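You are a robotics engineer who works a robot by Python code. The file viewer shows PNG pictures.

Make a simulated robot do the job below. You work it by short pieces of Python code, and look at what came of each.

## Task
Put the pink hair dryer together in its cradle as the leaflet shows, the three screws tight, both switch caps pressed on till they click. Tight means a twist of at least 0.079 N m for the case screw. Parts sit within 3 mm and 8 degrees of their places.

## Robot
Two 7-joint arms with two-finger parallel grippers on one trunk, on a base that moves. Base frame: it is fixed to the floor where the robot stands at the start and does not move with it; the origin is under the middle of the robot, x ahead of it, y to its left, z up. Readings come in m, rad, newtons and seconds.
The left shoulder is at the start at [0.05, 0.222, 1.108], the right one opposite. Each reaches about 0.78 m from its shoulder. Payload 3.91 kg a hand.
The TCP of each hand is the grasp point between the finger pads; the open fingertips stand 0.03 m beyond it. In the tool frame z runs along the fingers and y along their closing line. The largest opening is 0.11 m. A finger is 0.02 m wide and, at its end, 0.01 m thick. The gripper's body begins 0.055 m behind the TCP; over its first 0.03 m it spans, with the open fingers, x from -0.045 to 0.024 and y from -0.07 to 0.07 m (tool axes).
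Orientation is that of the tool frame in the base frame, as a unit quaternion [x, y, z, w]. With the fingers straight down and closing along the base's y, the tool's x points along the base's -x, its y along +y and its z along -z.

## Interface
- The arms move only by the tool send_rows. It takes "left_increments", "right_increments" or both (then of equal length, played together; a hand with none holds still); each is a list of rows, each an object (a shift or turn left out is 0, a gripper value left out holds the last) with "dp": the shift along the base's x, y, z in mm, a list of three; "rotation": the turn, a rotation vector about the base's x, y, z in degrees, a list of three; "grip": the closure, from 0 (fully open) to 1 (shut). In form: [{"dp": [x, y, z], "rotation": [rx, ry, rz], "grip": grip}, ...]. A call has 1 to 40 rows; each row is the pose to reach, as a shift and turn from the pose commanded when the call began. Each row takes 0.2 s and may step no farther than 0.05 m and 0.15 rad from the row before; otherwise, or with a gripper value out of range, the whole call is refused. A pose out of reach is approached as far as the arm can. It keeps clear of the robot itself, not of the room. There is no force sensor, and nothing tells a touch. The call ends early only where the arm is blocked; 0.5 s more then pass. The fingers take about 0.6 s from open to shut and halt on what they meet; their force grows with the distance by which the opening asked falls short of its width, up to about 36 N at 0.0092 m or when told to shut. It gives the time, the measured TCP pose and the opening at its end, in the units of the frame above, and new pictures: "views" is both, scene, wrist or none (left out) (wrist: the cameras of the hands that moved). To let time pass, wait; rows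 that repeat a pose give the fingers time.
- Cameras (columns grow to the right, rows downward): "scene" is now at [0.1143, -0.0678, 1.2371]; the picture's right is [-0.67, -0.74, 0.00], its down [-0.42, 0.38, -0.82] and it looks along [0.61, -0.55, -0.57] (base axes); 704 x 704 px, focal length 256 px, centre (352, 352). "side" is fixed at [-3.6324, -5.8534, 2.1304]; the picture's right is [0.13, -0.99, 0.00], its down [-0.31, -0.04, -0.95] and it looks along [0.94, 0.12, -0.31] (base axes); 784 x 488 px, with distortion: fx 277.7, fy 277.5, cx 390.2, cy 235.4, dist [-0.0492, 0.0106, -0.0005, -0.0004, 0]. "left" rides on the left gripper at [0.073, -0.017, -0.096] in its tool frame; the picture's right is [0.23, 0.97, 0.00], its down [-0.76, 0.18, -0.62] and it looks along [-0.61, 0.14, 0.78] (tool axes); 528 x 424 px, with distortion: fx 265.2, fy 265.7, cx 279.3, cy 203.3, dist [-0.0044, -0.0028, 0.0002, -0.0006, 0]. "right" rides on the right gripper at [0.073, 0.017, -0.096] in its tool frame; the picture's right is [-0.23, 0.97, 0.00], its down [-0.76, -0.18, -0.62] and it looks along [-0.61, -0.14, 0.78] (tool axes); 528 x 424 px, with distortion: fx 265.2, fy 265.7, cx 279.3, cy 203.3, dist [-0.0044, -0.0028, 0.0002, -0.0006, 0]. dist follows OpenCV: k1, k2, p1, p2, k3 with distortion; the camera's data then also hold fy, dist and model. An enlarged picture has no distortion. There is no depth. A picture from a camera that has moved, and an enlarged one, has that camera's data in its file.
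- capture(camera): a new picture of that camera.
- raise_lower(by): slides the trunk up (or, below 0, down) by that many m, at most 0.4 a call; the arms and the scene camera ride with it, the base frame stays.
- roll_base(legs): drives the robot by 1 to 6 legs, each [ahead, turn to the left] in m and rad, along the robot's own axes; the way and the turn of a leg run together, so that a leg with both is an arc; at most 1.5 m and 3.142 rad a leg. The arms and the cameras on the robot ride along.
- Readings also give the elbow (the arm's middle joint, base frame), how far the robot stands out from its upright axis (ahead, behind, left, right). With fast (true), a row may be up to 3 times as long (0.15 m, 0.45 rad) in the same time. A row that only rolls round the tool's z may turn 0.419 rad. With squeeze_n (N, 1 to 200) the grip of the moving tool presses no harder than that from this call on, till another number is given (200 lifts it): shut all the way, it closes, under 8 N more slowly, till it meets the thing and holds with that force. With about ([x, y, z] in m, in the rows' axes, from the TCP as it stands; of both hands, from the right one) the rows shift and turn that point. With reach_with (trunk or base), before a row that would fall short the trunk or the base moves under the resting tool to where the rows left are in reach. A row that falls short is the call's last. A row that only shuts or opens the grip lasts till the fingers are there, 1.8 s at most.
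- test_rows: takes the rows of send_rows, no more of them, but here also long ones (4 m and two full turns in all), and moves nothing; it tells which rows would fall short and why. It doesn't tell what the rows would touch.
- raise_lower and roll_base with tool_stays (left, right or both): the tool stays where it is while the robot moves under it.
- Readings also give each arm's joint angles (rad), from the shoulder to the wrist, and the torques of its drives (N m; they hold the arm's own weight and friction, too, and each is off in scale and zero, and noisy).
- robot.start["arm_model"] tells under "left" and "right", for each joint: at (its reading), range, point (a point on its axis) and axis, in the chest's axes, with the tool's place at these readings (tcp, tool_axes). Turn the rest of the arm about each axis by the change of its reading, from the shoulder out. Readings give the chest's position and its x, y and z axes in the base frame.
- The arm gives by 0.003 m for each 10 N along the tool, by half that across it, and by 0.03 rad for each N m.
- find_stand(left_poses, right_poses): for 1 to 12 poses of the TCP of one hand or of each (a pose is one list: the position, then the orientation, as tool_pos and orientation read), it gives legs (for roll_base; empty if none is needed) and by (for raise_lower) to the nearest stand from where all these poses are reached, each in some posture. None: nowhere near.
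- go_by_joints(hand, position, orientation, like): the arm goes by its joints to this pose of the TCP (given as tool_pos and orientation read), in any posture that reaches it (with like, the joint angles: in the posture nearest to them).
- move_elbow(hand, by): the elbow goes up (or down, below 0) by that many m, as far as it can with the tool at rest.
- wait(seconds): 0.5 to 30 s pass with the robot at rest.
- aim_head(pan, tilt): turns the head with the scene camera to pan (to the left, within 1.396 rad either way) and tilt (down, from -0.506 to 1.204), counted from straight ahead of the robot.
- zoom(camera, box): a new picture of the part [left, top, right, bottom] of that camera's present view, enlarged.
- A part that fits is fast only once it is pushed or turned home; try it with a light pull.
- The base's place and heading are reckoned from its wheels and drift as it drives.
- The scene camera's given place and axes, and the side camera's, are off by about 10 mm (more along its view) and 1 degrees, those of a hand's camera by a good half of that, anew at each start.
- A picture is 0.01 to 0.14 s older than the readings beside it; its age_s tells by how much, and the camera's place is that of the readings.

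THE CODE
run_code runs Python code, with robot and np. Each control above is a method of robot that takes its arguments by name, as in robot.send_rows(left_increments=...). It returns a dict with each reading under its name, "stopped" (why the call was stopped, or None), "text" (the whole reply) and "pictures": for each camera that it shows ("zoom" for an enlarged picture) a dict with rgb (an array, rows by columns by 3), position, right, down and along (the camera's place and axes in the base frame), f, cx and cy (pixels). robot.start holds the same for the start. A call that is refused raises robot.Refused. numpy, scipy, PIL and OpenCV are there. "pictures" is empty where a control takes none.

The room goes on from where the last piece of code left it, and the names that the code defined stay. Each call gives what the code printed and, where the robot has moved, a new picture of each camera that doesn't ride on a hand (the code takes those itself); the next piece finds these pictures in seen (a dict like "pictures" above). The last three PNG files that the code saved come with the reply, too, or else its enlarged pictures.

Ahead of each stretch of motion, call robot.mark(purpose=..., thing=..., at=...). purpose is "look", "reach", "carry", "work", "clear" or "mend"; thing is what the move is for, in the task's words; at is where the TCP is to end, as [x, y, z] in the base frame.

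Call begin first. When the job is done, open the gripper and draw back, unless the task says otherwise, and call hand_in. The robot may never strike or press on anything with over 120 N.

Request:
begin()

```text
The code runs in /workdir/runs/start0.
time_s: 0.0
left_tool_pos: [0.275, -0.0493, 1.1285]
left_orientation: [-0.001, 1.0, -0.001, 0.0]
left_width: 0.11
left_joint angles: [2.182, 0.113, -1.431, 1.73, -0.937, 1.656, -1.452]
left_joint torques: [8.55, 2.96, 4.52, -3.16, 0.0, -0.05, -0.07]
left_elbow: [0.2908, 0.2369, 1.2803]
right_tool_pos: [0.0559, -0.4788, 1.1982]
right_orientation: [-0.001, 1.0, 0.0, 0.0]
right_width: 0.1103
right_joint angles: [2.505, 0.01, 1.002, 1.874, 0.531, 1.628, 0.932]
right_joint torques: [4.05, -4.29, -3.14, -4.61, 0.05, -0.05, -0.06]
right_elbow: [0.2198, -0.2397, 1.3558]
trunk travel left (down, up): [-0.35, 0.132]
robot x, y, heading: [0.0016, -0.0001, 0.0]
stands out: [0.357, 0.293, 0.293, 0.548]
chest position: [0.0003, 0.0009, 1.108]
chest axes: [[1.0, 0.0, 0.0], [0.0, 1.0, 0.0], [0.0, 0.0, 1.0]]
head pan, tilt: [-0.74, 0.607]
at 0 s; pictures: scene, side
```

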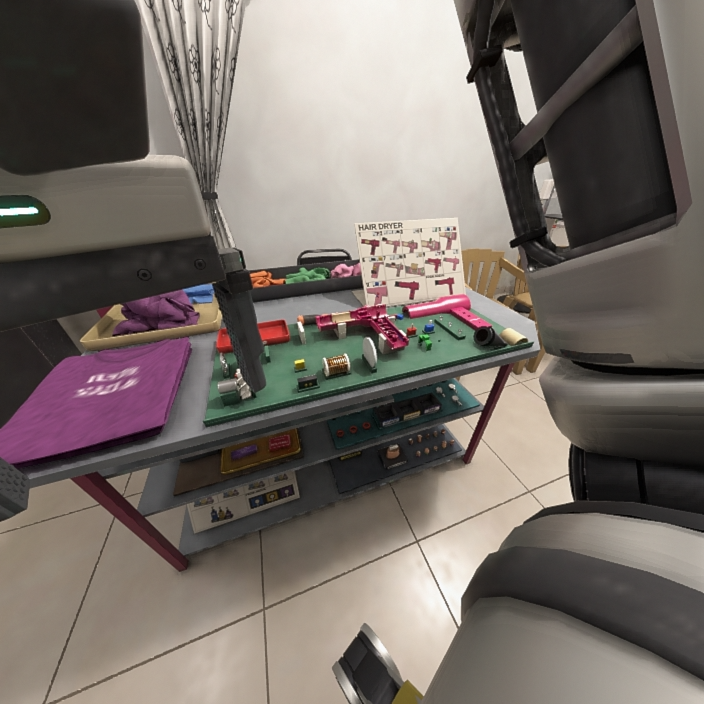

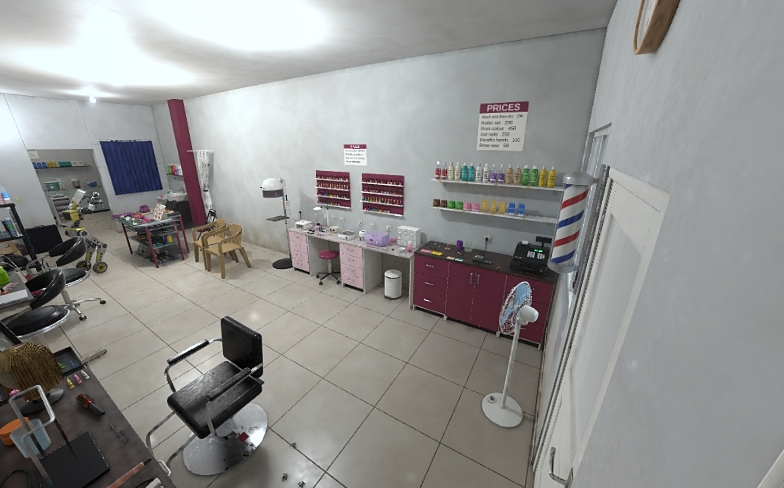

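```python
from PIL import Image
import json
def save(p,name):
    Image.fromarray(p['rgb']).save(name)
def Z(cam,box,name):
    r=robot.zoom(camera=cam,box=box)
    p=r['pictures']['zoom']; save(p,name); return p
print(robot.start.keys())
print(robot.start['arm_model'])
print({k:v for k,v in robot.start['pictures']['scene'].items() if k!='rgb'})
z1=Z('scene',[350,205,470,325],'a.png')
z2=Z('scene',[200,270,380,450],'b.png')
z3=Z('scene',[360,250,540,430],'c.png')
print(z1['rgb'].shape, {k:v for k,v in z1.items() if k!='rgb'})
```

```text
dict_keys(['stopped', 'text', 'time_s', 'left_tool_pos', 'left_orientation', 'left_width', 'left_joint angles', 'left_joint torques', 'left_elbow', 'right_tool_pos', 'right_orientation', 'right_width', 'right_joint angles', 'right_joint torques', 'right_elbow', 'trunk travel left (down, up)', 'robot x, y, heading', 'stands out', 'chest position', 'chest axes', 'head pan, tilt', 'pictures', 'arm_model'])
{'left': {'at': [2.18219, 0.11362, -1.43169, 1.72892, -0.93654, 1.65562, -1.45264], 'range': [[-1.15192, 2.96706], [-0.40143, 2.56563], [-2.56563, 2.56563], [0.03491, 2.51327], [-2.86234, 2.86234], [-2.00713, 2.00713], [-3.00197, 3.00197]], 'point': [[0.05, 0.1578, 0.0], [0.05, 0.2222, 0.0], [0.1226, 0.2324, 0.0509], [0.2924, 0.2363, 0.1733], [0.2978, 0.1443, 0.193], [0.2751, -0.0495, 0.2099], [0.2752, -0.0496, 0.1549]], 'axis': [[0.0, -1.0, 0.0], [-0.574, 0.0, 0.8188], [-0.8136, -0.1134, -0.5703], [0.5813, -0.1377, -0.8019], [0.1159, 0.9895, -0.086], [0.9932, -0.1162, 0.001], [-0.0008, 0.0014, 1.0]], 'slides': [False, False, False, False, False, False, False], 'tcp': [0.2753, -0.0498, 0.0199], 'tool_axes': [[-1.0, -0.0017, -0.0008], [-0.0017, 1.0, -0.0014], [0.0008, -0.0014, -1.0]]}, 'right': {'at': [2.50472, 0.0103, 1.00234, 1.87413, 0.53128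, 1.62857, 0.93131], 'range': [[-1.15192, 2.96706], [-0.40143, 2.56563], [-2.56563, 2.56563], [0.03491, 2.51327], [-2.86234, 2.86234], [-2.00713, 2.00713], [-3.00197, 3.00197]], 'point': [[0.05, -0.1578, 0.0], [0.05, -0.2222, 0.0], [0.1031, -0.2232, 0.0718], [0.2182, -0.2422, 0.2455], [0.1721, -0.3212, 0.2681], [0.0554, -0.4781, 0.2796], [0.0554, -0.4782, 0.2246]], 'axis': [[0.0, -1.0, 0.0], [0.804, 0.0, -0.5947], [0.5946, -0.0103, 0.8039], [0.6743, -0.5382, -0.5056], [-0.5956, -0.8012, 0.0587], [0.8026, -0.5966, 0.0002], [-0.0003, -0.0008, -1.0]], 'slides': [False, False, False, False, False, False, False], 'tcp': [0.0554, -0.4783, 0.0896], 'tool_axes': [[-1.0, -0.0003, 0.0003], [-0.0003, 1.0, -0.0008], [-0.0003, -0.0008, -1.0]]}}
{'position': array([ 0.1143, -0.0678,  1.2371]), 'right': array([-0.674 , -0.7387,  0.    ]), 'down': array([-0.4213,  0.3844, -0.8214]), 'along': array([ 0.6068, -0.5537, -0.5703]), 'f': 255.9, 'cx': 352.0, 'cy': 352.0, 'age_s': 0.023}
(704, 704, 3) {'position': array([ 0.1143, -0.0678,  1.2371]), 'right': array([-0.674 , -0.7387,  0.    ]), 'down': array([-0.4213,  0.3844, -0.8214]), 'along': array([ 0.6068, -0.5537, -0.5703]), 'f': 1501.6, 'cx': 11.7, 'cy': 862.4, 'age_s': 0.023}
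at 0 s; pictures: a.png, b.png, c.png
```

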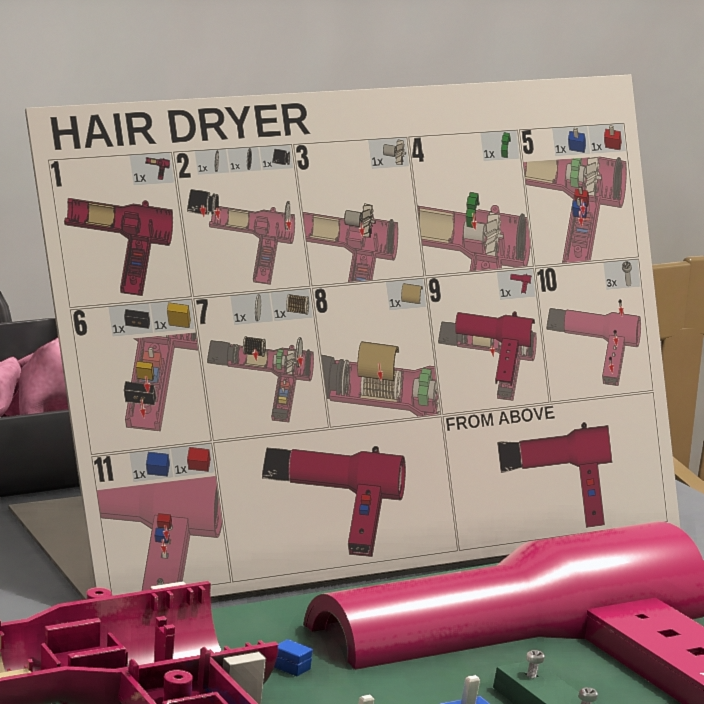

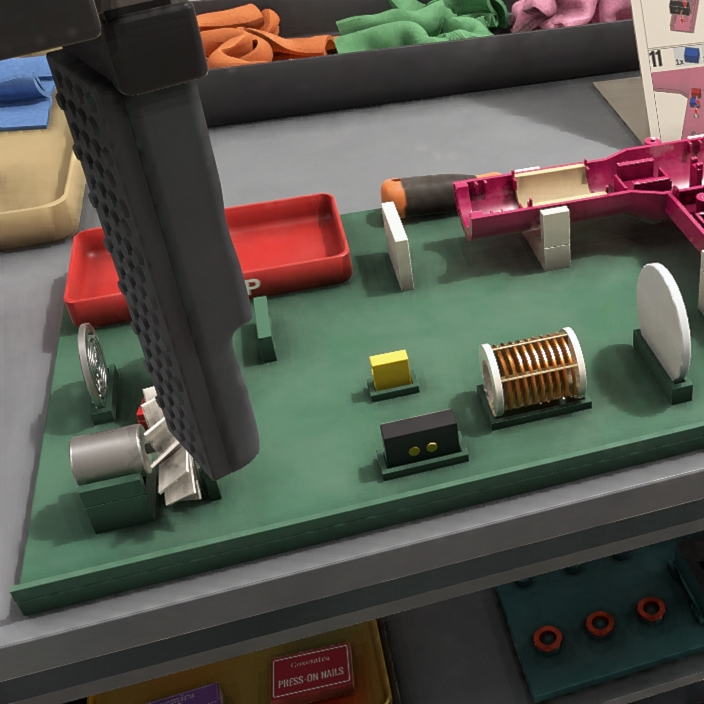

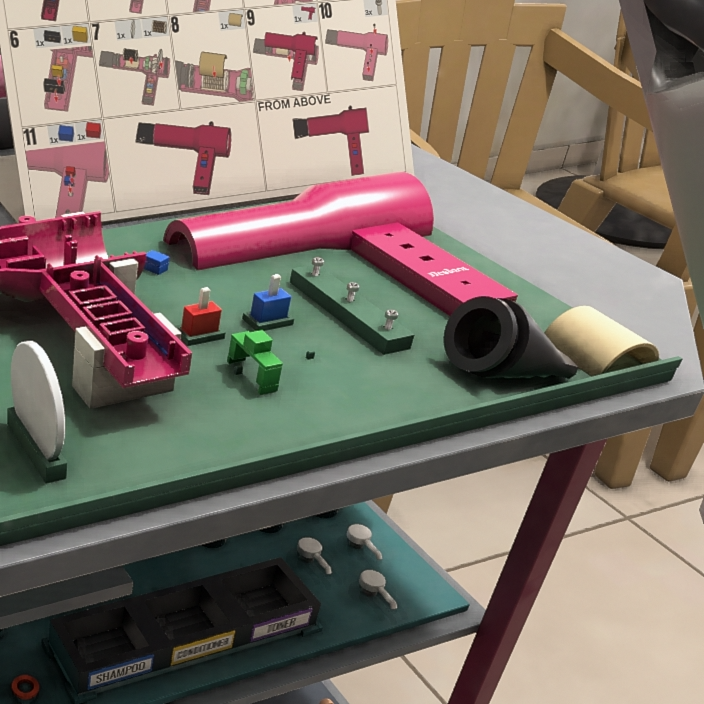

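```python
z4=Z('side',[40,150,240,300],'a.png')
z5=Z('scene',[190,290,310,410],'b.png')
z6=Z('scene',[290,280,410,400],'c.png')
print({k:v for k,v in z4.items() if k!='rgb'})
```

```text
{'position': array([-3.6324, -5.8534,  2.1304]), 'right': array([ 0.1276, -0.9918,  0.    ]), 'down': array([-0.3112, -0.0401, -0.9495]), 'along': array([ 0.9417,  0.1212, -0.3138]), 'f': 855.0, 'cx': 1195.7, 'cy': 277.0, 'age_s': 0.073}
at 0 s; pictures: a.png, b.png, c.png
```

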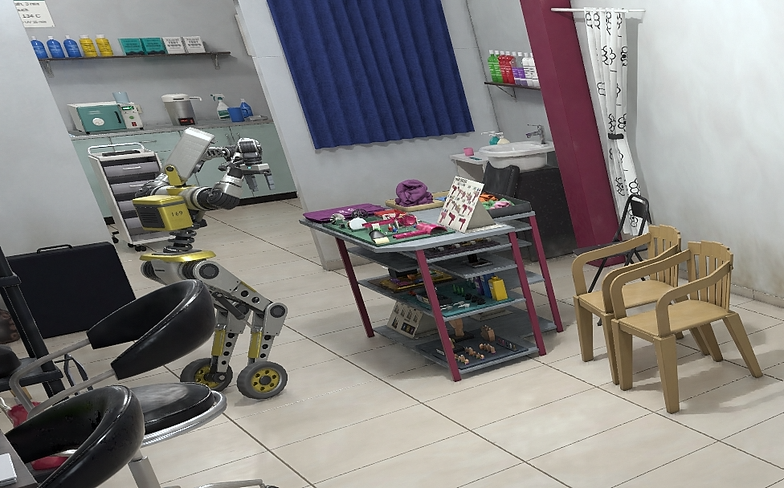

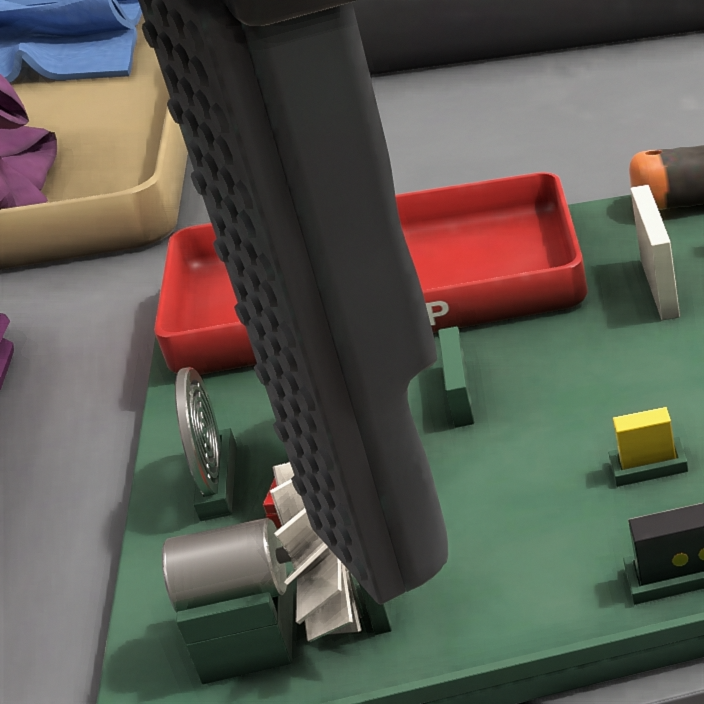

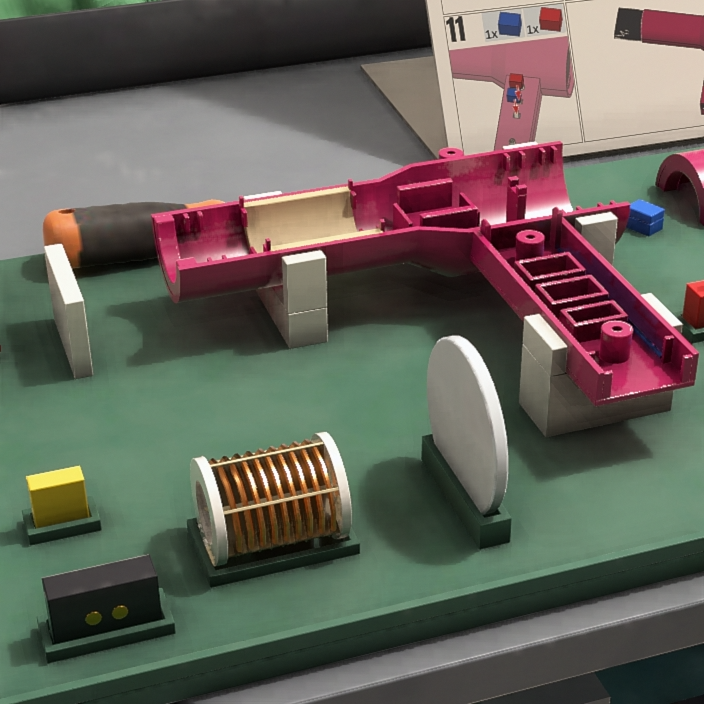

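```python
import cv2
def ray(p,u,v):
    f=p['f']; fy=p.get('fy',f)
    x=(u-p['cx'])/f; y=(v-p['cy'])/fy
    if 'dist' in p and p['dist'] is not None:
        pt=cv2.undistortPoints(np.array([[[u,v]]],float),np.array([[f,0,p['cx']],[0,fy,p['cy']],[0,0,1]]),np.array(p['dist'],float))
        x,y=pt[0,0]
    d=np.array(p['along'])+x*np.array(p['right'])+y*np.array(p['down'])
    return np.array(p['position']),d/np.linalg.norm(d)
def hit(p,u,v,z):
    o,d=ray(p,u,v); return o+d*(z-o[2])/d[2]
def tri(*obs):
    A=np.zeros((3,3));b=np.zeros(3);rs=[]
    for p,u,v in obs:
        o,d=ray(p,u,v);M=np.eye(3)-np.outer(d,d);A+=M;b+=M@o;rs.append((o,M))
    X=np.linalg.solve(A,b)
    return X,[round(float(np.linalg.norm(M@(X-o))),4) for o,M in rs]
def proj(p,X):
    X=np.asarray(X,float)-p['position']
    x=X@p['right'];y=X@p['down'];z=X@p['along']
    x=x/z;y=y/z
    if 'dist' in p and p['dist'] is not None:
        k1,k2,p1,p2,k3=p['dist'];r2=x*x+y*y;c=1+k1*r2+k2*r2**2+k3*r2**3
        x,y=x*c+2*p1*x*y+p2*(r2+2*x*x),y*c+p1*(r2+2*y*y)+2*p2*x*y
    return np.stack([p['cx']+p['f']*x,p['cy']+p.get('fy',p['f'])*y],-1)
np.set_printoptions(precision=4,suppress=True,linewidth=160)
S0=robot.start['pictures']['scene']
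print('feet',hit(S0,183,570,0),hit(S0,467,464,0))
print('feet side',hit(z4,456,380,0),hit(z4,371,336,0),hit(z4,542,354,0),hit(z4,560,331,0))
print(tri((z3,680,360),(z4,375,243)))
for z in (0.75,0.8,0.85):
    print(z,[hit(S0,*uv,z)[:2] for uv in [(0,480),(538,345),(204,421),(533,342),(222,338),(375,320),(455,308)]])
```

```text
feet [0.7893 0.187  0.    ] [ 0.2733 -1.0223  0.    ]
feet side [ 0.3172 -1.0052  0.    ] [0.8447 0.1847 0.    ] [ 0.7217 -1.1804  0.    ] [ 1.0823 -0.9739  0.    ]
(array([ 0.2221, -0.8672,  0.8471]), [0.0041, 0.0041])
0.75 [array([0.7712, 0.2572]), array([ 0.2285, -1.0469]), array([ 0.6575, -0.0818]), array([ 0.2469, -1.0554]), array([ 1.0157, -0.2527]), array([ 0.7382, -0.7638]), array([ 0.5774, -1.109 ])]
0.8 [array([0.7038, 0.2239]), array([ 0.2168, -0.9464]), array([ 0.6018, -0.0804]), array([ 0.2333, -0.954 ]), array([ 0.9232, -0.2338]), array([ 0.6742, -0.6924]), array([ 0.5299, -1.0021])]
0.85 [array([0.6363, 0.1905]), array([ 0.205 , -0.8459]), array([ 0.546, -0.079]), array([ 0.2197, -0.8526]), array([ 0.8307, -0.2148]), array([ 0.6101, -0.621 ]), array([ 0.4824, -0.8952])]
at 0 s; pictures: none, as the robot has not moved
```

```python
import time, pickle
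def C(cam,name=None):
    r=robot.capture(camera=cam); p=r['pictures'][cam]
    if name: save(p,name)
    return p
L0=C('left','a.png'); R0=C('right','b.png')
for p in (L0,R0): print({k:v for k,v in p.items() if k!='rgb'})
zr=Z('right',[130,0,400,216],'c.png')
print({k:v for k,v in zr.items() if k!='rgb'}, zr['rgb'].shape)
```

```text
{'position': array([ 0.2028, -0.0674,  1.2249]), 'right': array([-0.2274,  0.9738, -0.0018]), 'down': array([0.7607, 0.1788, 0.624 ]), 'along': array([ 0.6079,  0.1406, -0.7814]), 'f': 265.2, 'cx': 279.3, 'cy': 203.3, 'fy': 265.7, 'dist': array([-0.0044, -0.0028,  0.0002, -0.0006,  0.    ]), 'model': 'radial', 'age_s': 0.048}
{'position': array([-0.0177, -0.4616,  1.2934]), 'right': array([ 0.2274,  0.9738, -0.0004]), 'down': array([ 0.7623, -0.1778,  0.6224]), 'along': array([ 0.6061, -0.1419, -0.7827]), 'f': 265.2, 'cx': 279.3, 'cy': 203.3, 'fy': 265.7, 'dist': array([-0.0044, -0.0028,  0.0002, -0.0006,  0.    ]), 'model': 'radial', 'age_s': 0.024}
{'position': array([-0.0177, -0.4616,  1.2934]), 'right': array([ 0.2274,  0.9738, -0.0004]), 'down': array([ 0.7623, -0.1778,  0.6224]), 'along': array([ 0.6061, -0.1419, -0.7827]), 'f': 515.4, 'cx': 291.5, 'cy': 398.6, 'age_s': 0.024} (425, 528, 3)
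at 0 s; pictures: a.png, b.png, c.png
```

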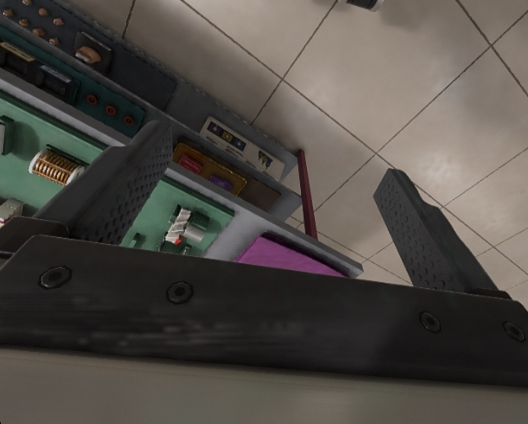

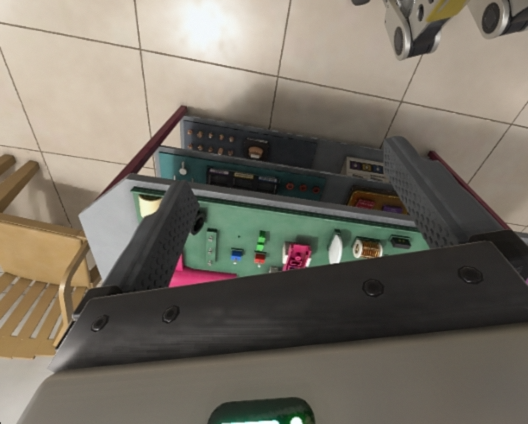

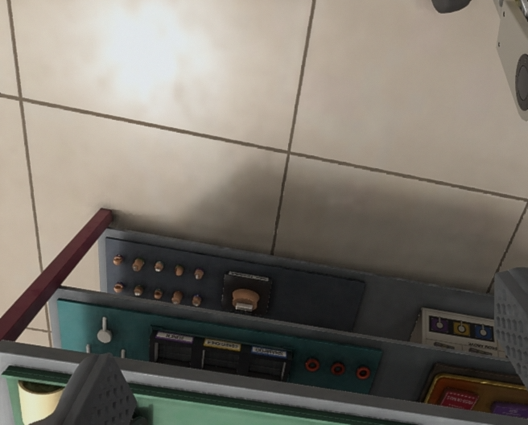

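```python
zr1=Z('right',[115,150,275,280],'a.png')
zr2=Z('right',[270,165,430,295],'b.png')
zl1=Z('left',[110,150,260,270],'c.png')
```

```text
at 0 s; pictures: a.png, b.png, c.png
```

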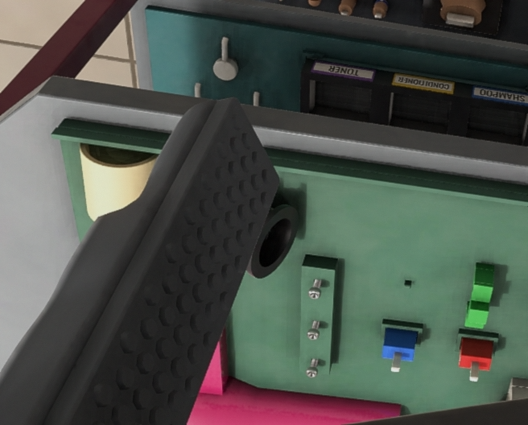

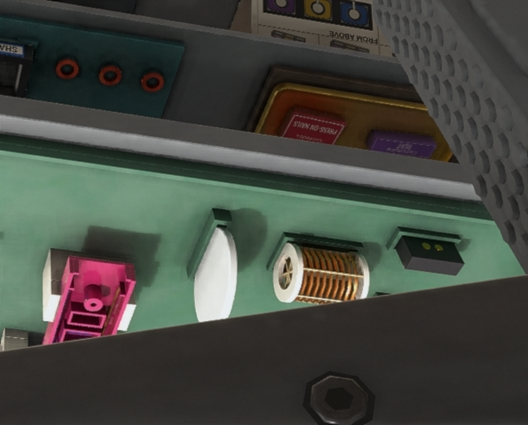

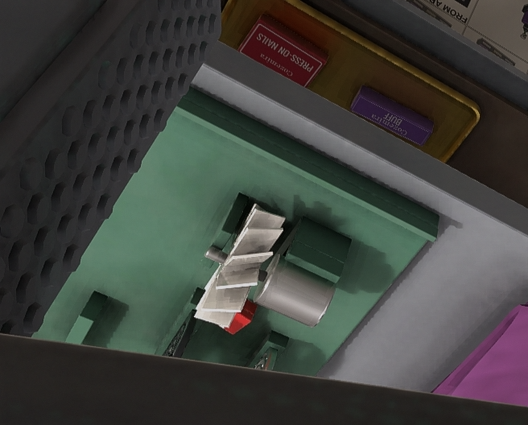

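```python
print('peg',tri((z3,310,355),(zr1,408,283)))
print('screw near',tri((z3,392,314),(zr1,315,292)))
print('screw far',tri((z3,318,261),(zr1,311,373)))
print('lip R',tri((z3,680,360),(zr1,52,133)))
print('lip L',tri((z2,13,590),(zl1,433,241)))
print('term dot',tri((z6,94,618),(zr2,439,248)))
print('boss',tri((z6,617,328),(zr2,93,305)))
print('knee',hit(R0,400,40,0.07),hit(R0,493,18,0.35))
```

```text
peg (array([ 0.3971, -0.6558,  0.8552]), [0.0001, 0.0001])
screw near (array([ 0.3697, -0.7106,  0.8786]), [0.0005, 0.0005])
screw far (array([ 0.4521, -0.748 ,  0.877 ]), [0.0005, 0.0005])
lip R (array([ 0.2136, -0.8186,  0.8677]), [0.0003, 0.0003])
lip L (array([ 0.5601, -0.078 ,  0.8385]), [0.0005, 0.0005])
term dot (array([ 0.4976, -0.2786,  0.8545]), [0.0023, 0.0023])
boss (array([ 0.4553, -0.5286,  0.8971]), [0.0002, 0.0002])
knee [ 0.2333 -0.0283  0.07  ] [0.1785 0.1383 0.35  ]
at 0 s; pictures: none, as the robot has not moved
```

```python
h=-0.405
nn=np.array([np.cos(h),np.sin(h)]);tt=np.array([-np.sin(h),np.cos(h)])
def nt(X): return np.round([X[:2]@nn,X[:2]@tt],3)
for name,p,u,v,z in [('edgeL',S0,30,473,.84),('edgeR',S0,535,345,.84),('matFL',z2,13,592,.855),('matFR',z3,680,360,.86),('driver butt',z6,47,230,.865),('driver front',z6,225,205,.865),
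  ('barrel front near',z6,178,262,.895),('barrel front far',z6,155,215,.895),('rear far',z6,560,145,.895),('ear',z6,450,152,.895),('boss',z6,617,328,.895),('boss2',z6,530,237,.895),
  ('motor',z2,110,450,.88),('grille',z2,92,360,.87),('tray',z2,340,200,.87),('upper front',z3,180,240,.86),('upper rear',z3,425,200,.86),('nozzle',z3,490,335,.87),('mica',z3,600,335,.86),('bluecap',z3,157,262,.855),('leafL',z1,105,600,.85),('leafR',z1,680,545,.85)]:
    print(name,nt(hit(p,u,v,z)))
print(tri((S0,365,628),(R0,408,50)))
```

```text
edgeL [0.519 0.4  ]
edgeR [ 0.535 -0.706]
matFL [0.527 0.142]
matFR [ 0.526 -0.681]
driver butt [ 0.863 -0.093]
driver front [ 0.861 -0.19 ]
barrel front near [ 0.751 -0.14 ]
barrel front far [ 0.803 -0.14 ]
rear far [ 0.812 -0.367]
ear [ 0.823 -0.307]
boss [ 0.629 -0.308]
boss2 [ 0.72  -0.307]
motor [0.589 0.094]
grille [0.692 0.112]
tray [ 0.852 -0.058]
upper front [ 0.811 -0.445]
upper rear [ 0.811 -0.701]
nozzle [ 0.585 -0.566]
mica [ 0.571 -0.656]
bluecap [ 0.789 -0.412]
leafL [ 0.902 -0.345]
leafR [ 0.857 -0.729]
(array([ 0.1743, -0.1576,  0.4962]), [0.0001, 0.0001])
at 0 s; pictures: none, as the robot has not moved
```

```python
from scipy.spatial.transform import Rotation as Rot
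from scipy.optimize import least_squares
AM=robot.start['arm_model']
def fk(hand,q,full=False):
    m=AM[hand]; R=np.eye(3); p=np.zeros(3); pts=[]
    for i in range(7):
        a=np.array(m['axis'][i]);a=a/np.linalg.norm(a);c=np.array(m['point'][i])
        pts.append(R@c+p)
        Ri=Rot.from_rotvec(a*(q[i]-m['at'][i])).as_matrix()
        p=p+R@(c-Ri@c);R=R@Ri
    T=Rot.from_matrix(np.array(m['tool_axes']).T).as_matrix()
    if full: return R@np.array(m['tcp'])+p,R@T,pts
    return R@np.array(m['tcp'])+p,R@T
def ik(hand,P,Rm,q0,w=1e-3):
    rg=np.array(AM[hand]['range'])
    def f(q):
        p,R=fk(hand,q)
        return np.r_[p-P,0.2*Rot.from_matrix(R@Rm.T).as_rotvec(),w*(q-q0)]
    s=least_squares(f,np.clip(q0,rg[:,0]+.031,rg[:,1]-.031),bounds=(rg[:,0]+.03,rg[:,1]-.03))
    return s.x,np.linalg.norm(s.fun[:6])
R_DOWN=np.diag([-1.,1,-1])
def Rz(deg): return Rot.from_euler('z',deg,degrees=True).as_matrix()
for hand,pts in (('left',[(.29,.34),(.39,.36),(.27,.2),(.3,.1),(.48,-.12),(.48,-.06),(.48,.1),(.56,.13),(.34,-.06)]),('right',[(.28,-.32),(.27,-.41),(.51,-.33),(.49,-.16),(.31,-.0),(.48,.12),(.48,-.1),(.34,-.06)])):
    for x,y in pts:
        for z in (0.87,0.98):
            q,e=ik(hand,np.array([x,y,z-1.108]),R_DOWN,np.array(AM[hand]['at']))
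            print(hand,x,y,z,q.round(2),round(e,4),fk(hand,q,True)[2][3].round(2))
zz=Z('side',[55,170,155,290],'a.png')
```

```text
left 0.29 0.34 0.87 [ 1.71  1.57 -1.9   2.32 -1.71  1.43 -2.39] 0.0 [ 0.07  0.52 -0.  ]
left 0.29 0.34 0.98 [ 1.93  1.56 -1.68  2.31 -1.4   1.76 -2.38] 0.0 [0.07 0.52 0.01]
left 0.39 0.36 0.87 [ 1.75  1.3  -1.95  1.91 -1.59  1.37 -2.54] 0.0 [0.15 0.5  0.01]
left 0.39 0.36 0.98 [ 1.92  1.31 -1.76  1.91 -1.44  1.68 -2.54] 0.0 [0.14 0.5  0.03]
left 0.27 0.2 0.87 [ 1.74  1.06 -1.98  2.48 -1.73  1.35 -1.72] 0.0008 [0.21 0.47 0.02]
left 0.27 0.2 0.98 [ 1.94  1.1  -1.67  2.47 -1.29  1.58 -1.77] 0.0 [0.19 0.48 0.05]
left 0.3 0.1 0.87 [ 1.74  0.6  -1.94  2.27 -1.63  1.28 -1.49] 0.0 [0.3  0.38 0.04]
left 0.3 0.1 0.98 [ 1.93  0.65 -1.69  2.26 -1.28  1.47 -1.56] 0.0 [0.28 0.39 0.09]
left 0.48 -0.12 0.87 [ 1.61 -0.28 -1.88  0.83 -1.32  1.37 -2.06] 0.0 [0.33 0.12 0.01]
left 0.48 -0.12 0.98 [ 1.81 -0.27 -1.76  0.82 -1.23  1.55 -2.07] 0.0 [0.32 0.12 0.06]
left 0.48 -0.06 0.87 [ 1.65 -0.05 -1.88  1.13 -1.36  1.33 -2.  ] 0.0 [0.35 0.19 0.02]
left 0.48 -0.06 0.98 [ 1.83 -0.04 -1.76  1.12 -1.25  1.51 -2.02] 0.0 [0.34 0.19 0.07]
left 0.48 0.1 0.87 [ 1.69  0.44 -1.9   1.53 -1.45  1.3  -2.09] 0.0 [0.33 0.33 0.03]
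left 0.48 0.1 0.98 [ 1.85  0.46 -1.77  1.52 -1.32  1.52 -2.11] 0.0 [0.32 0.34 0.07]
left 0.56 0.13 0.87 [ 1.63  0.34 -1.87  1.1  -1.39  1.35 -2.41] 0.0 [0.34 0.3  0.01]
left 0.56 0.13 0.98 [ 1.8   0.34 -1.79  1.09 -1.32  1.55 -2.43] 0.0 [0.33 0.3  0.06]
left 0.34 -0.06 0.87 [ 1.74  0.03 -1.89  1.74 -1.45  1.24 -1.48] 0.0 [0.34 0.21 0.04]
left 0.34 -0.06 0.98 [ 1.92  0.08 -1.71  1.73 -1.24  1.42 -1.54] 0.0 [0.33 0.23 0.1 ]
right 0.28 -0.32 0.87 [ 2.25 -0.37  2.47  2.38  1.47  0.73  1.48] 0.0 [ 0.28 -0.13  0.17]
right 0.28 -0.32 0.98 [ 1.5  -0.37  1.26  2.28  1.42  1.98  1.22] 0.0623 [ 0.33 -0.13 -0.01]
right 0.27 -0.41 0.87 [ 1.82 -0.3   1.97  2.23  1.57  1.17  1.26] 0.0 [ 0.33 -0.15  0.07]
right 0.27 -0.41 0.98 [ 1.61 -0.37  1.36  2.22  1.41  1.72  1.27] 0.0 [ 0.33 -0.13  0.02]
right 0.51 -0.33 0.87 [ 1.8  -0.37  2.1   1.39  1.26  1.19  2.24] 0.0 [ 0.33 -0.13  0.05]
right 0.51 -0.33 0.98 [ 2.03 -0.37  2.09  1.38  1.08  1.35  2.3 ] 0.0 [ 0.31 -0.13  0.12]
right 0.49 -0.16 0.87 [ 1.93 -0.37  2.54  1.2   0.92  1.22  2.67] 0.0627 [ 0.32 -0.12  0.08]
right 0.49 -0.16 0.98 [ 2.17 -0.37  2.54  1.19  0.82  1.43  2.73] 0.0624 [ 0.29 -0.12  0.14]
right 0.31 -0.0 0.87 [ 2.11 -0.37  2.54  2.27  1.56  1.39  1.51] 0.2344 [ 0.3  -0.12  0.13]
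right 0.31 -0.0 0.98 [ 2.61 -0.37  2.54  2.48  1.29  1.34  1.64] 0.2332 [ 0.21 -0.12  0.23]
right 0.48 0.12 0.87 [ 1.43 -0.37  2.54  0.06  1.02  1.5   2.97] 0.1621 [ 0.33 -0.12 -0.06]
right 0.48 0.12 0.98 [ 1.66 -0.37  2.54  0.06  1.04  1.71  2.97] 0.1733 [ 0.33 -0.12  0.01]
right 0.48 -0.1 0.87 [ 1.77 -0.37  2.54  0.8   0.83  1.45  2.97] 0.0926 [ 0.33 -0.12  0.04]
right 0.48 -0.1 0.98 [ 2.01 -0.37  2.54  0.82  0.8   1.65  2.97] 0.093 [ 0.31 -0.12  0.11]
right 0.34 -0.06 0.87 [ 2.09 -0.37  2.54  1.97  1.38  1.31  1.86] 0.1851 [ 0.3  -0.12  0.12]
right 0.34 -0.06 0.98 [ 2.48 -0.37  2.54  2.08  1.13  1.39  2.02] 0.1861 [ 0.24 -0.12  0.21]
at 0 s; pictures: a.png
```

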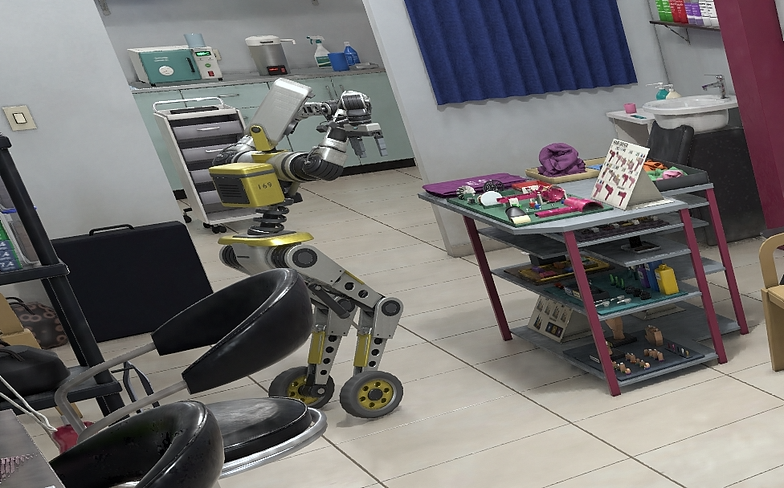

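```python
goal=0.295*nn-0.25*tt
a=np.arctan2(goal[1],goal[0]);d=np.linalg.norm(goal)
print(goal,a,d)
robot.mark(purpose='reach',thing='pink hair dryer in its cradle on the bench',at=[float(goal[0]+0.233),float(goal[1]-0.154),1.128])
r=robot.roll_base(legs=[[0,float(a)],[float(d),0],[0,float(h-a)]])
print(r['text'])
r=robot.aim_head(pan=0.0,tilt=0.8)
print(r['text'])
```

```text
[ 0.1726 -0.346 ] -1.108016232805758 0.38668462601970616
time_s: 7.2
left_tool_pos: [0.403, -0.4971, 1.1278]
left_orientation: [0.196, 0.981, -0.001, 0.0]
left_width: 0.11
left_joint angles: [2.182, 0.113, -1.431, 1.73, -0.937, 1.656, -1.452]
left_joint torques: [8.87, 2.41, 4.46, -3.27, 0.01, -0.04, -0.07]
left_elbow: [0.5313, -0.2392, 1.2826]
right_tool_pos: [0.0333, -0.8076, 1.1965]
right_orientation: [0.197, 0.98, -0.001, -0.001]
right_width: 0.1103
right_joint angles: [2.503, 0.01, 1.0, 1.874, 0.532, 1.628, 0.93]
right_joint torques: [4.38, -3.79, -3.21, -4.81, 0.05, -0.03, -0.05]
right_elbow: [0.2758, -0.6552, 1.3561]
trunk travel left (down, up): [-0.35, 0.132]
robot x, y, heading: [0.1716, -0.3423, -0.395]
stands out: [0.357, 0.293, 0.293, 0.548]
chest position: [0.1676, -0.3459, 1.1073]
chest axes: [[0.9225, -0.3859, 0.0001], [0.3859, 0.9225, 0.0], [-0.0001, 0.0, 1.0]]
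head pan, tilt: [-0.74, 0.607]
time_s: 8.7
left_tool_pos: [0.4031, -0.4971, 1.1279]
left_orientation: [0.196, 0.981, -0.001, 0.0]
left_width: 0.11
left_joint angles: [2.182, 0.113, -1.431, 1.73, -0.937, 1.656, -1.452]
left_joint torques: [8.64, 2.93, 4.45, -3.12, 0.0, -0.05, -0.06]
left_elbow: [0.5313, -0.2392, 1.2826]
right_tool_pos: [0.0336, -0.8078, 1.1965]
right_orientation: [0.197, 0.98, -0.001, -0.001]
right_width: 0.1103
right_joint angles: [2.503, 0.01, 1.002, 1.874, 0.532, 1.63, 0.93]
right_joint torques: [3.94, -4.36, -3.19, -4.61, 0.04, -0.02, -0.05]
right_elbow: [0.2758, -0.6552, 1.3561]
trunk travel left (down, up): [-0.35, 0.132]
robot x, y, heading: [0.1716, -0.3424, -0.395]
stands out: [0.357, 0.293, 0.293, 0.548]
chest position: [0.1676, -0.3459, 1.1073]
chest axes: [[0.9227, -0.3855, 0.0], [0.3855, 0.9227, 0.0], [0.0, 0.0, 1.0]]
head pan, tilt: [0.0, 0.801]
at 9 s; pictures: scene, side
```

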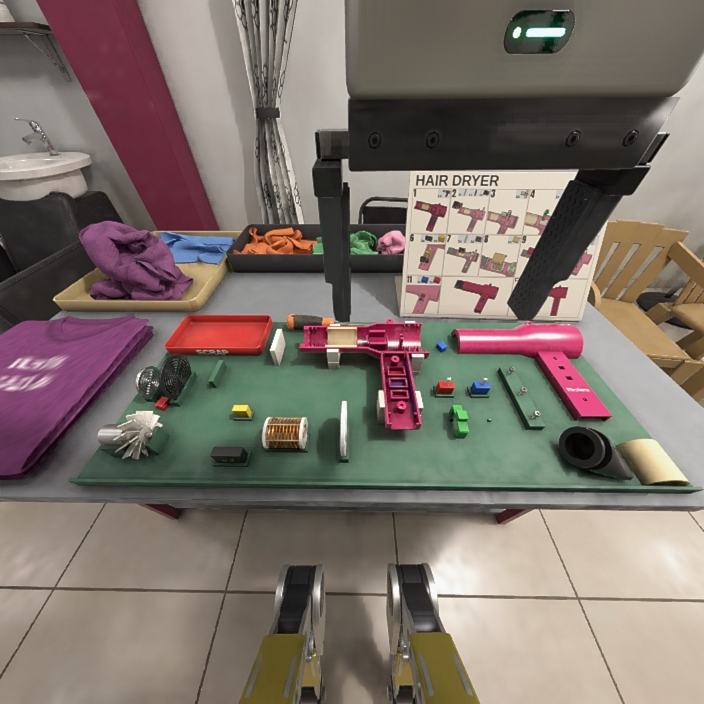

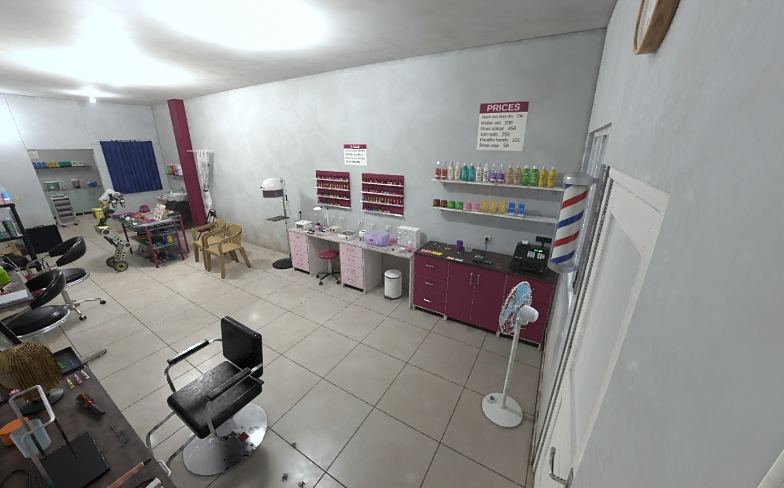

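```python
S1=C('scene')
print({k:v for k,v in S1.items() if k!='rgb'})
a1=Z('scene',[405,165,522,282],'a.png')
a2=Z('scene',[398,215,515,332],'b.png')
a3=Z('scene',[495,170,612,287],'c.png')
```

```text
{'position': array([ 0.2892, -0.3958,  1.2185]), 'right': array([-0.3854, -0.9228,  0.    ]), 'down': array([-0.6623,  0.2766, -0.6963]), 'along': array([ 0.6425, -0.2683, -0.7178]), 'f': 255.9, 'cx': 352.0, 'cy': 352.0, 'age_s': 0.051}
at 9 s; pictures: a.png, b.png, c.png
```

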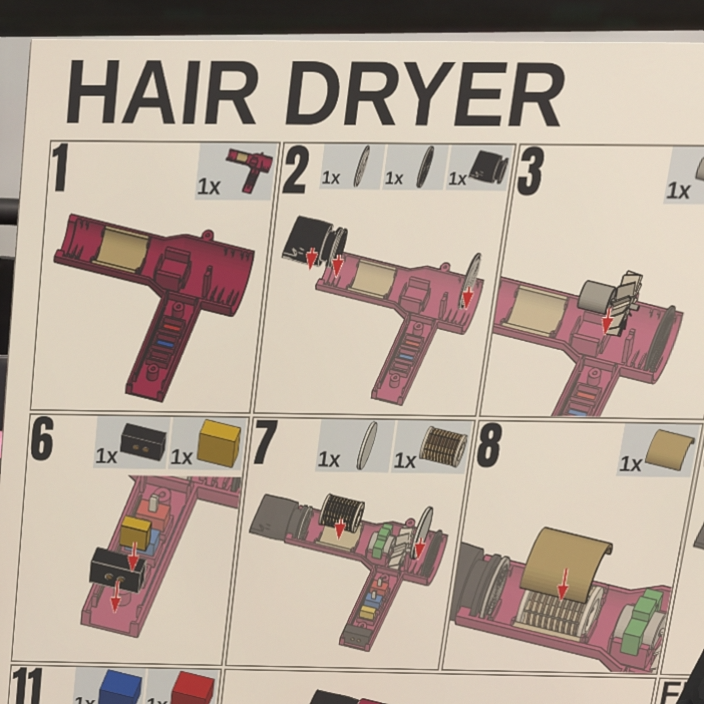

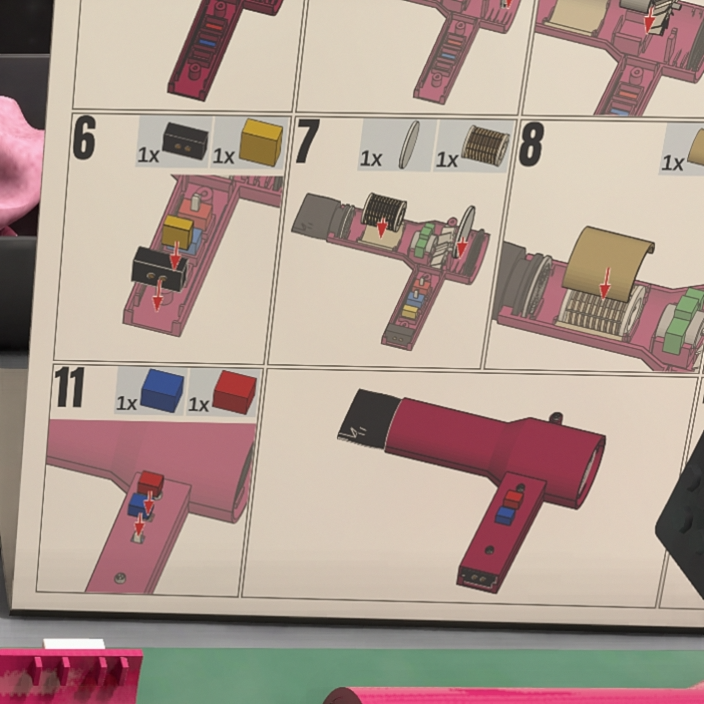

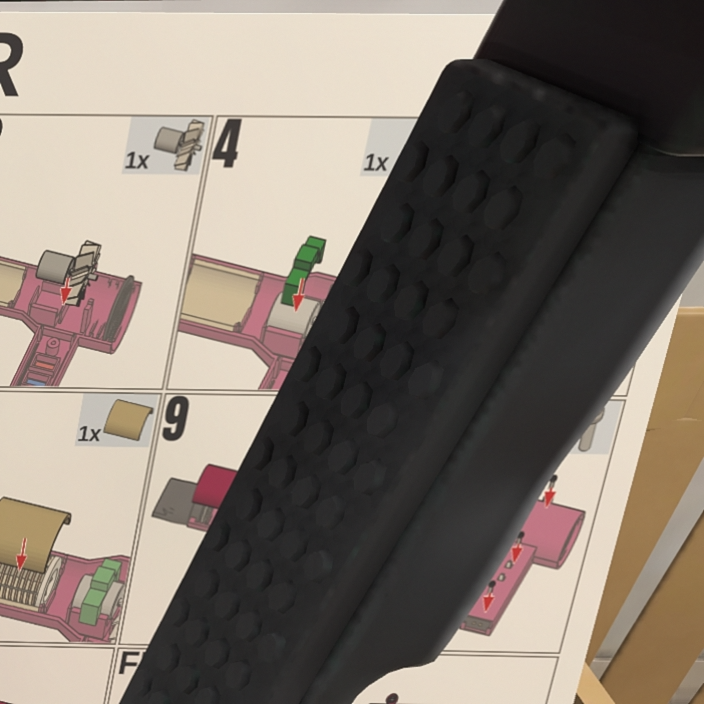

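```python
b1=Z('scene',[280,295,397,412],'a.png')
b2=Z('scene',[345,315,462,432],'b.png')
b3=Z('scene',[90,350,207,467],'c.png')
```

```text
at 9 s; pictures: a.png, b.png, c.png
```

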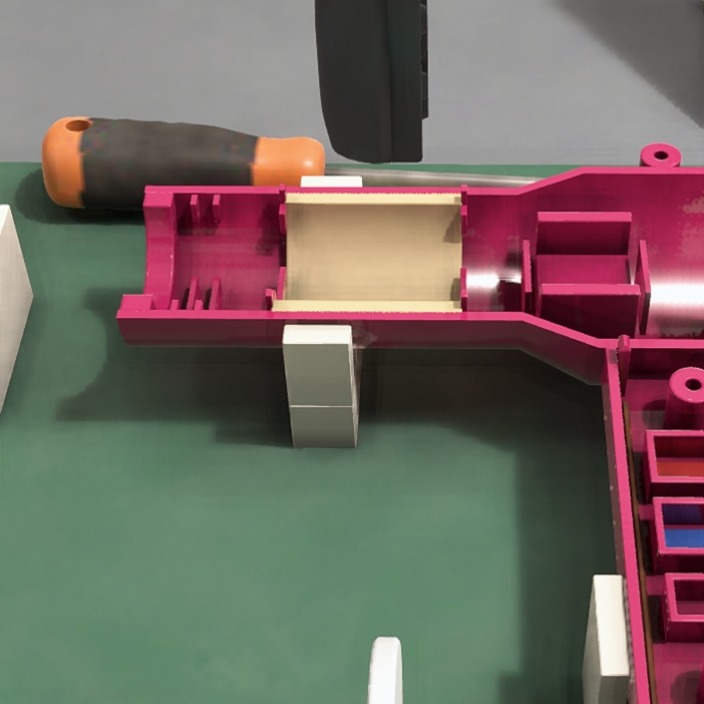

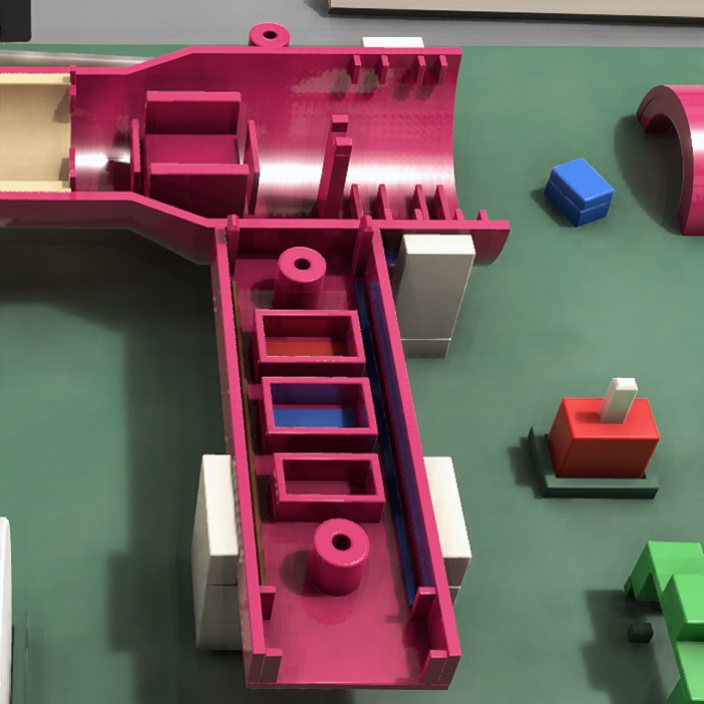

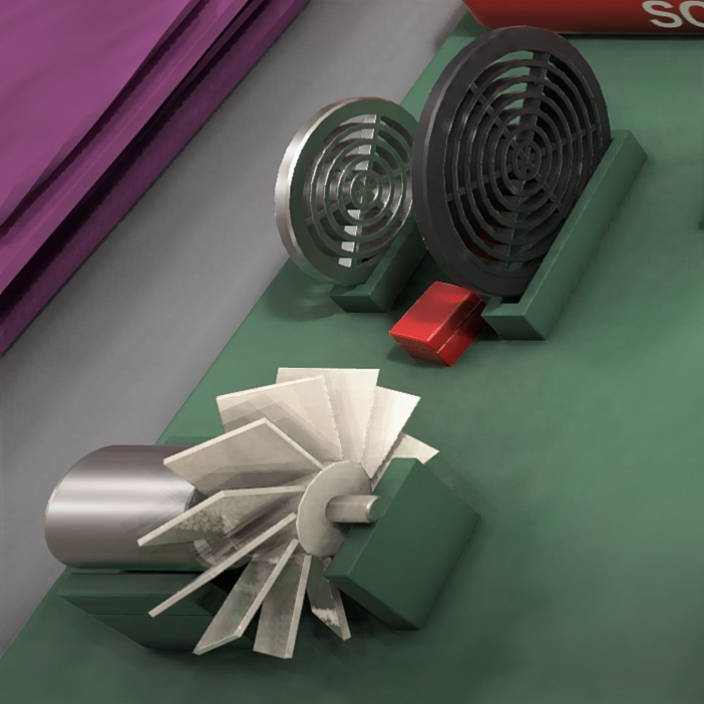

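```python
b4=Z('scene',[200,355,360,480],'a.png')
b5=Z('scene',[428,325,545,442],'b.png')
b6=Z('scene',[545,375,700,500],'c.png')
```

```text
at 9 s; pictures: a.png, b.png, c.png
```

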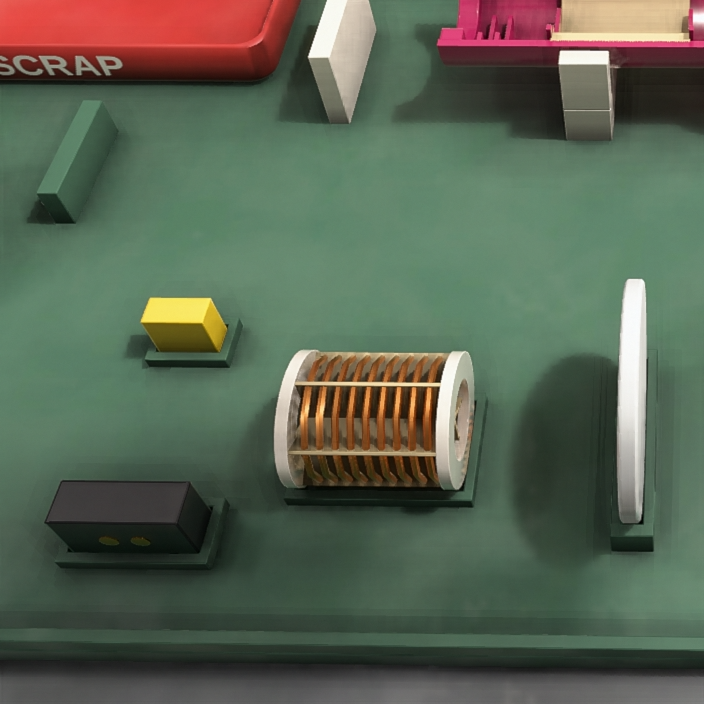

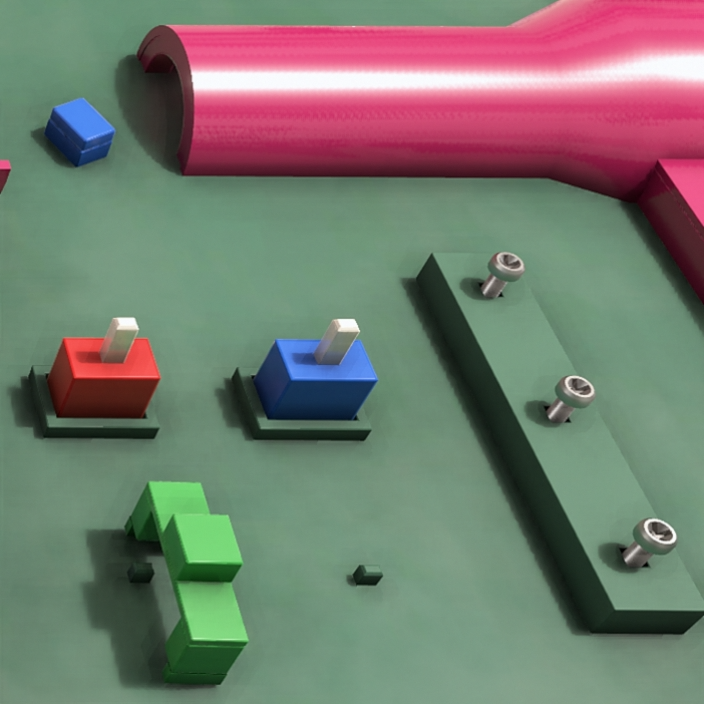

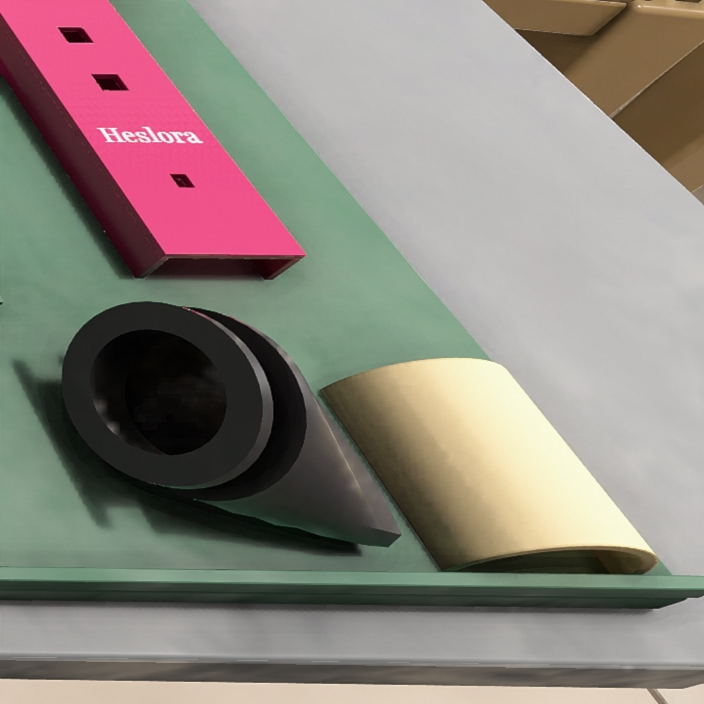

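```python
L1=C('left','a.png'); R1=C('right','b.png')
b7=Z('scene',[490,300,620,430],'c.png')
```

```text
at 9 s; pictures: a.png, b.png, c.png
```

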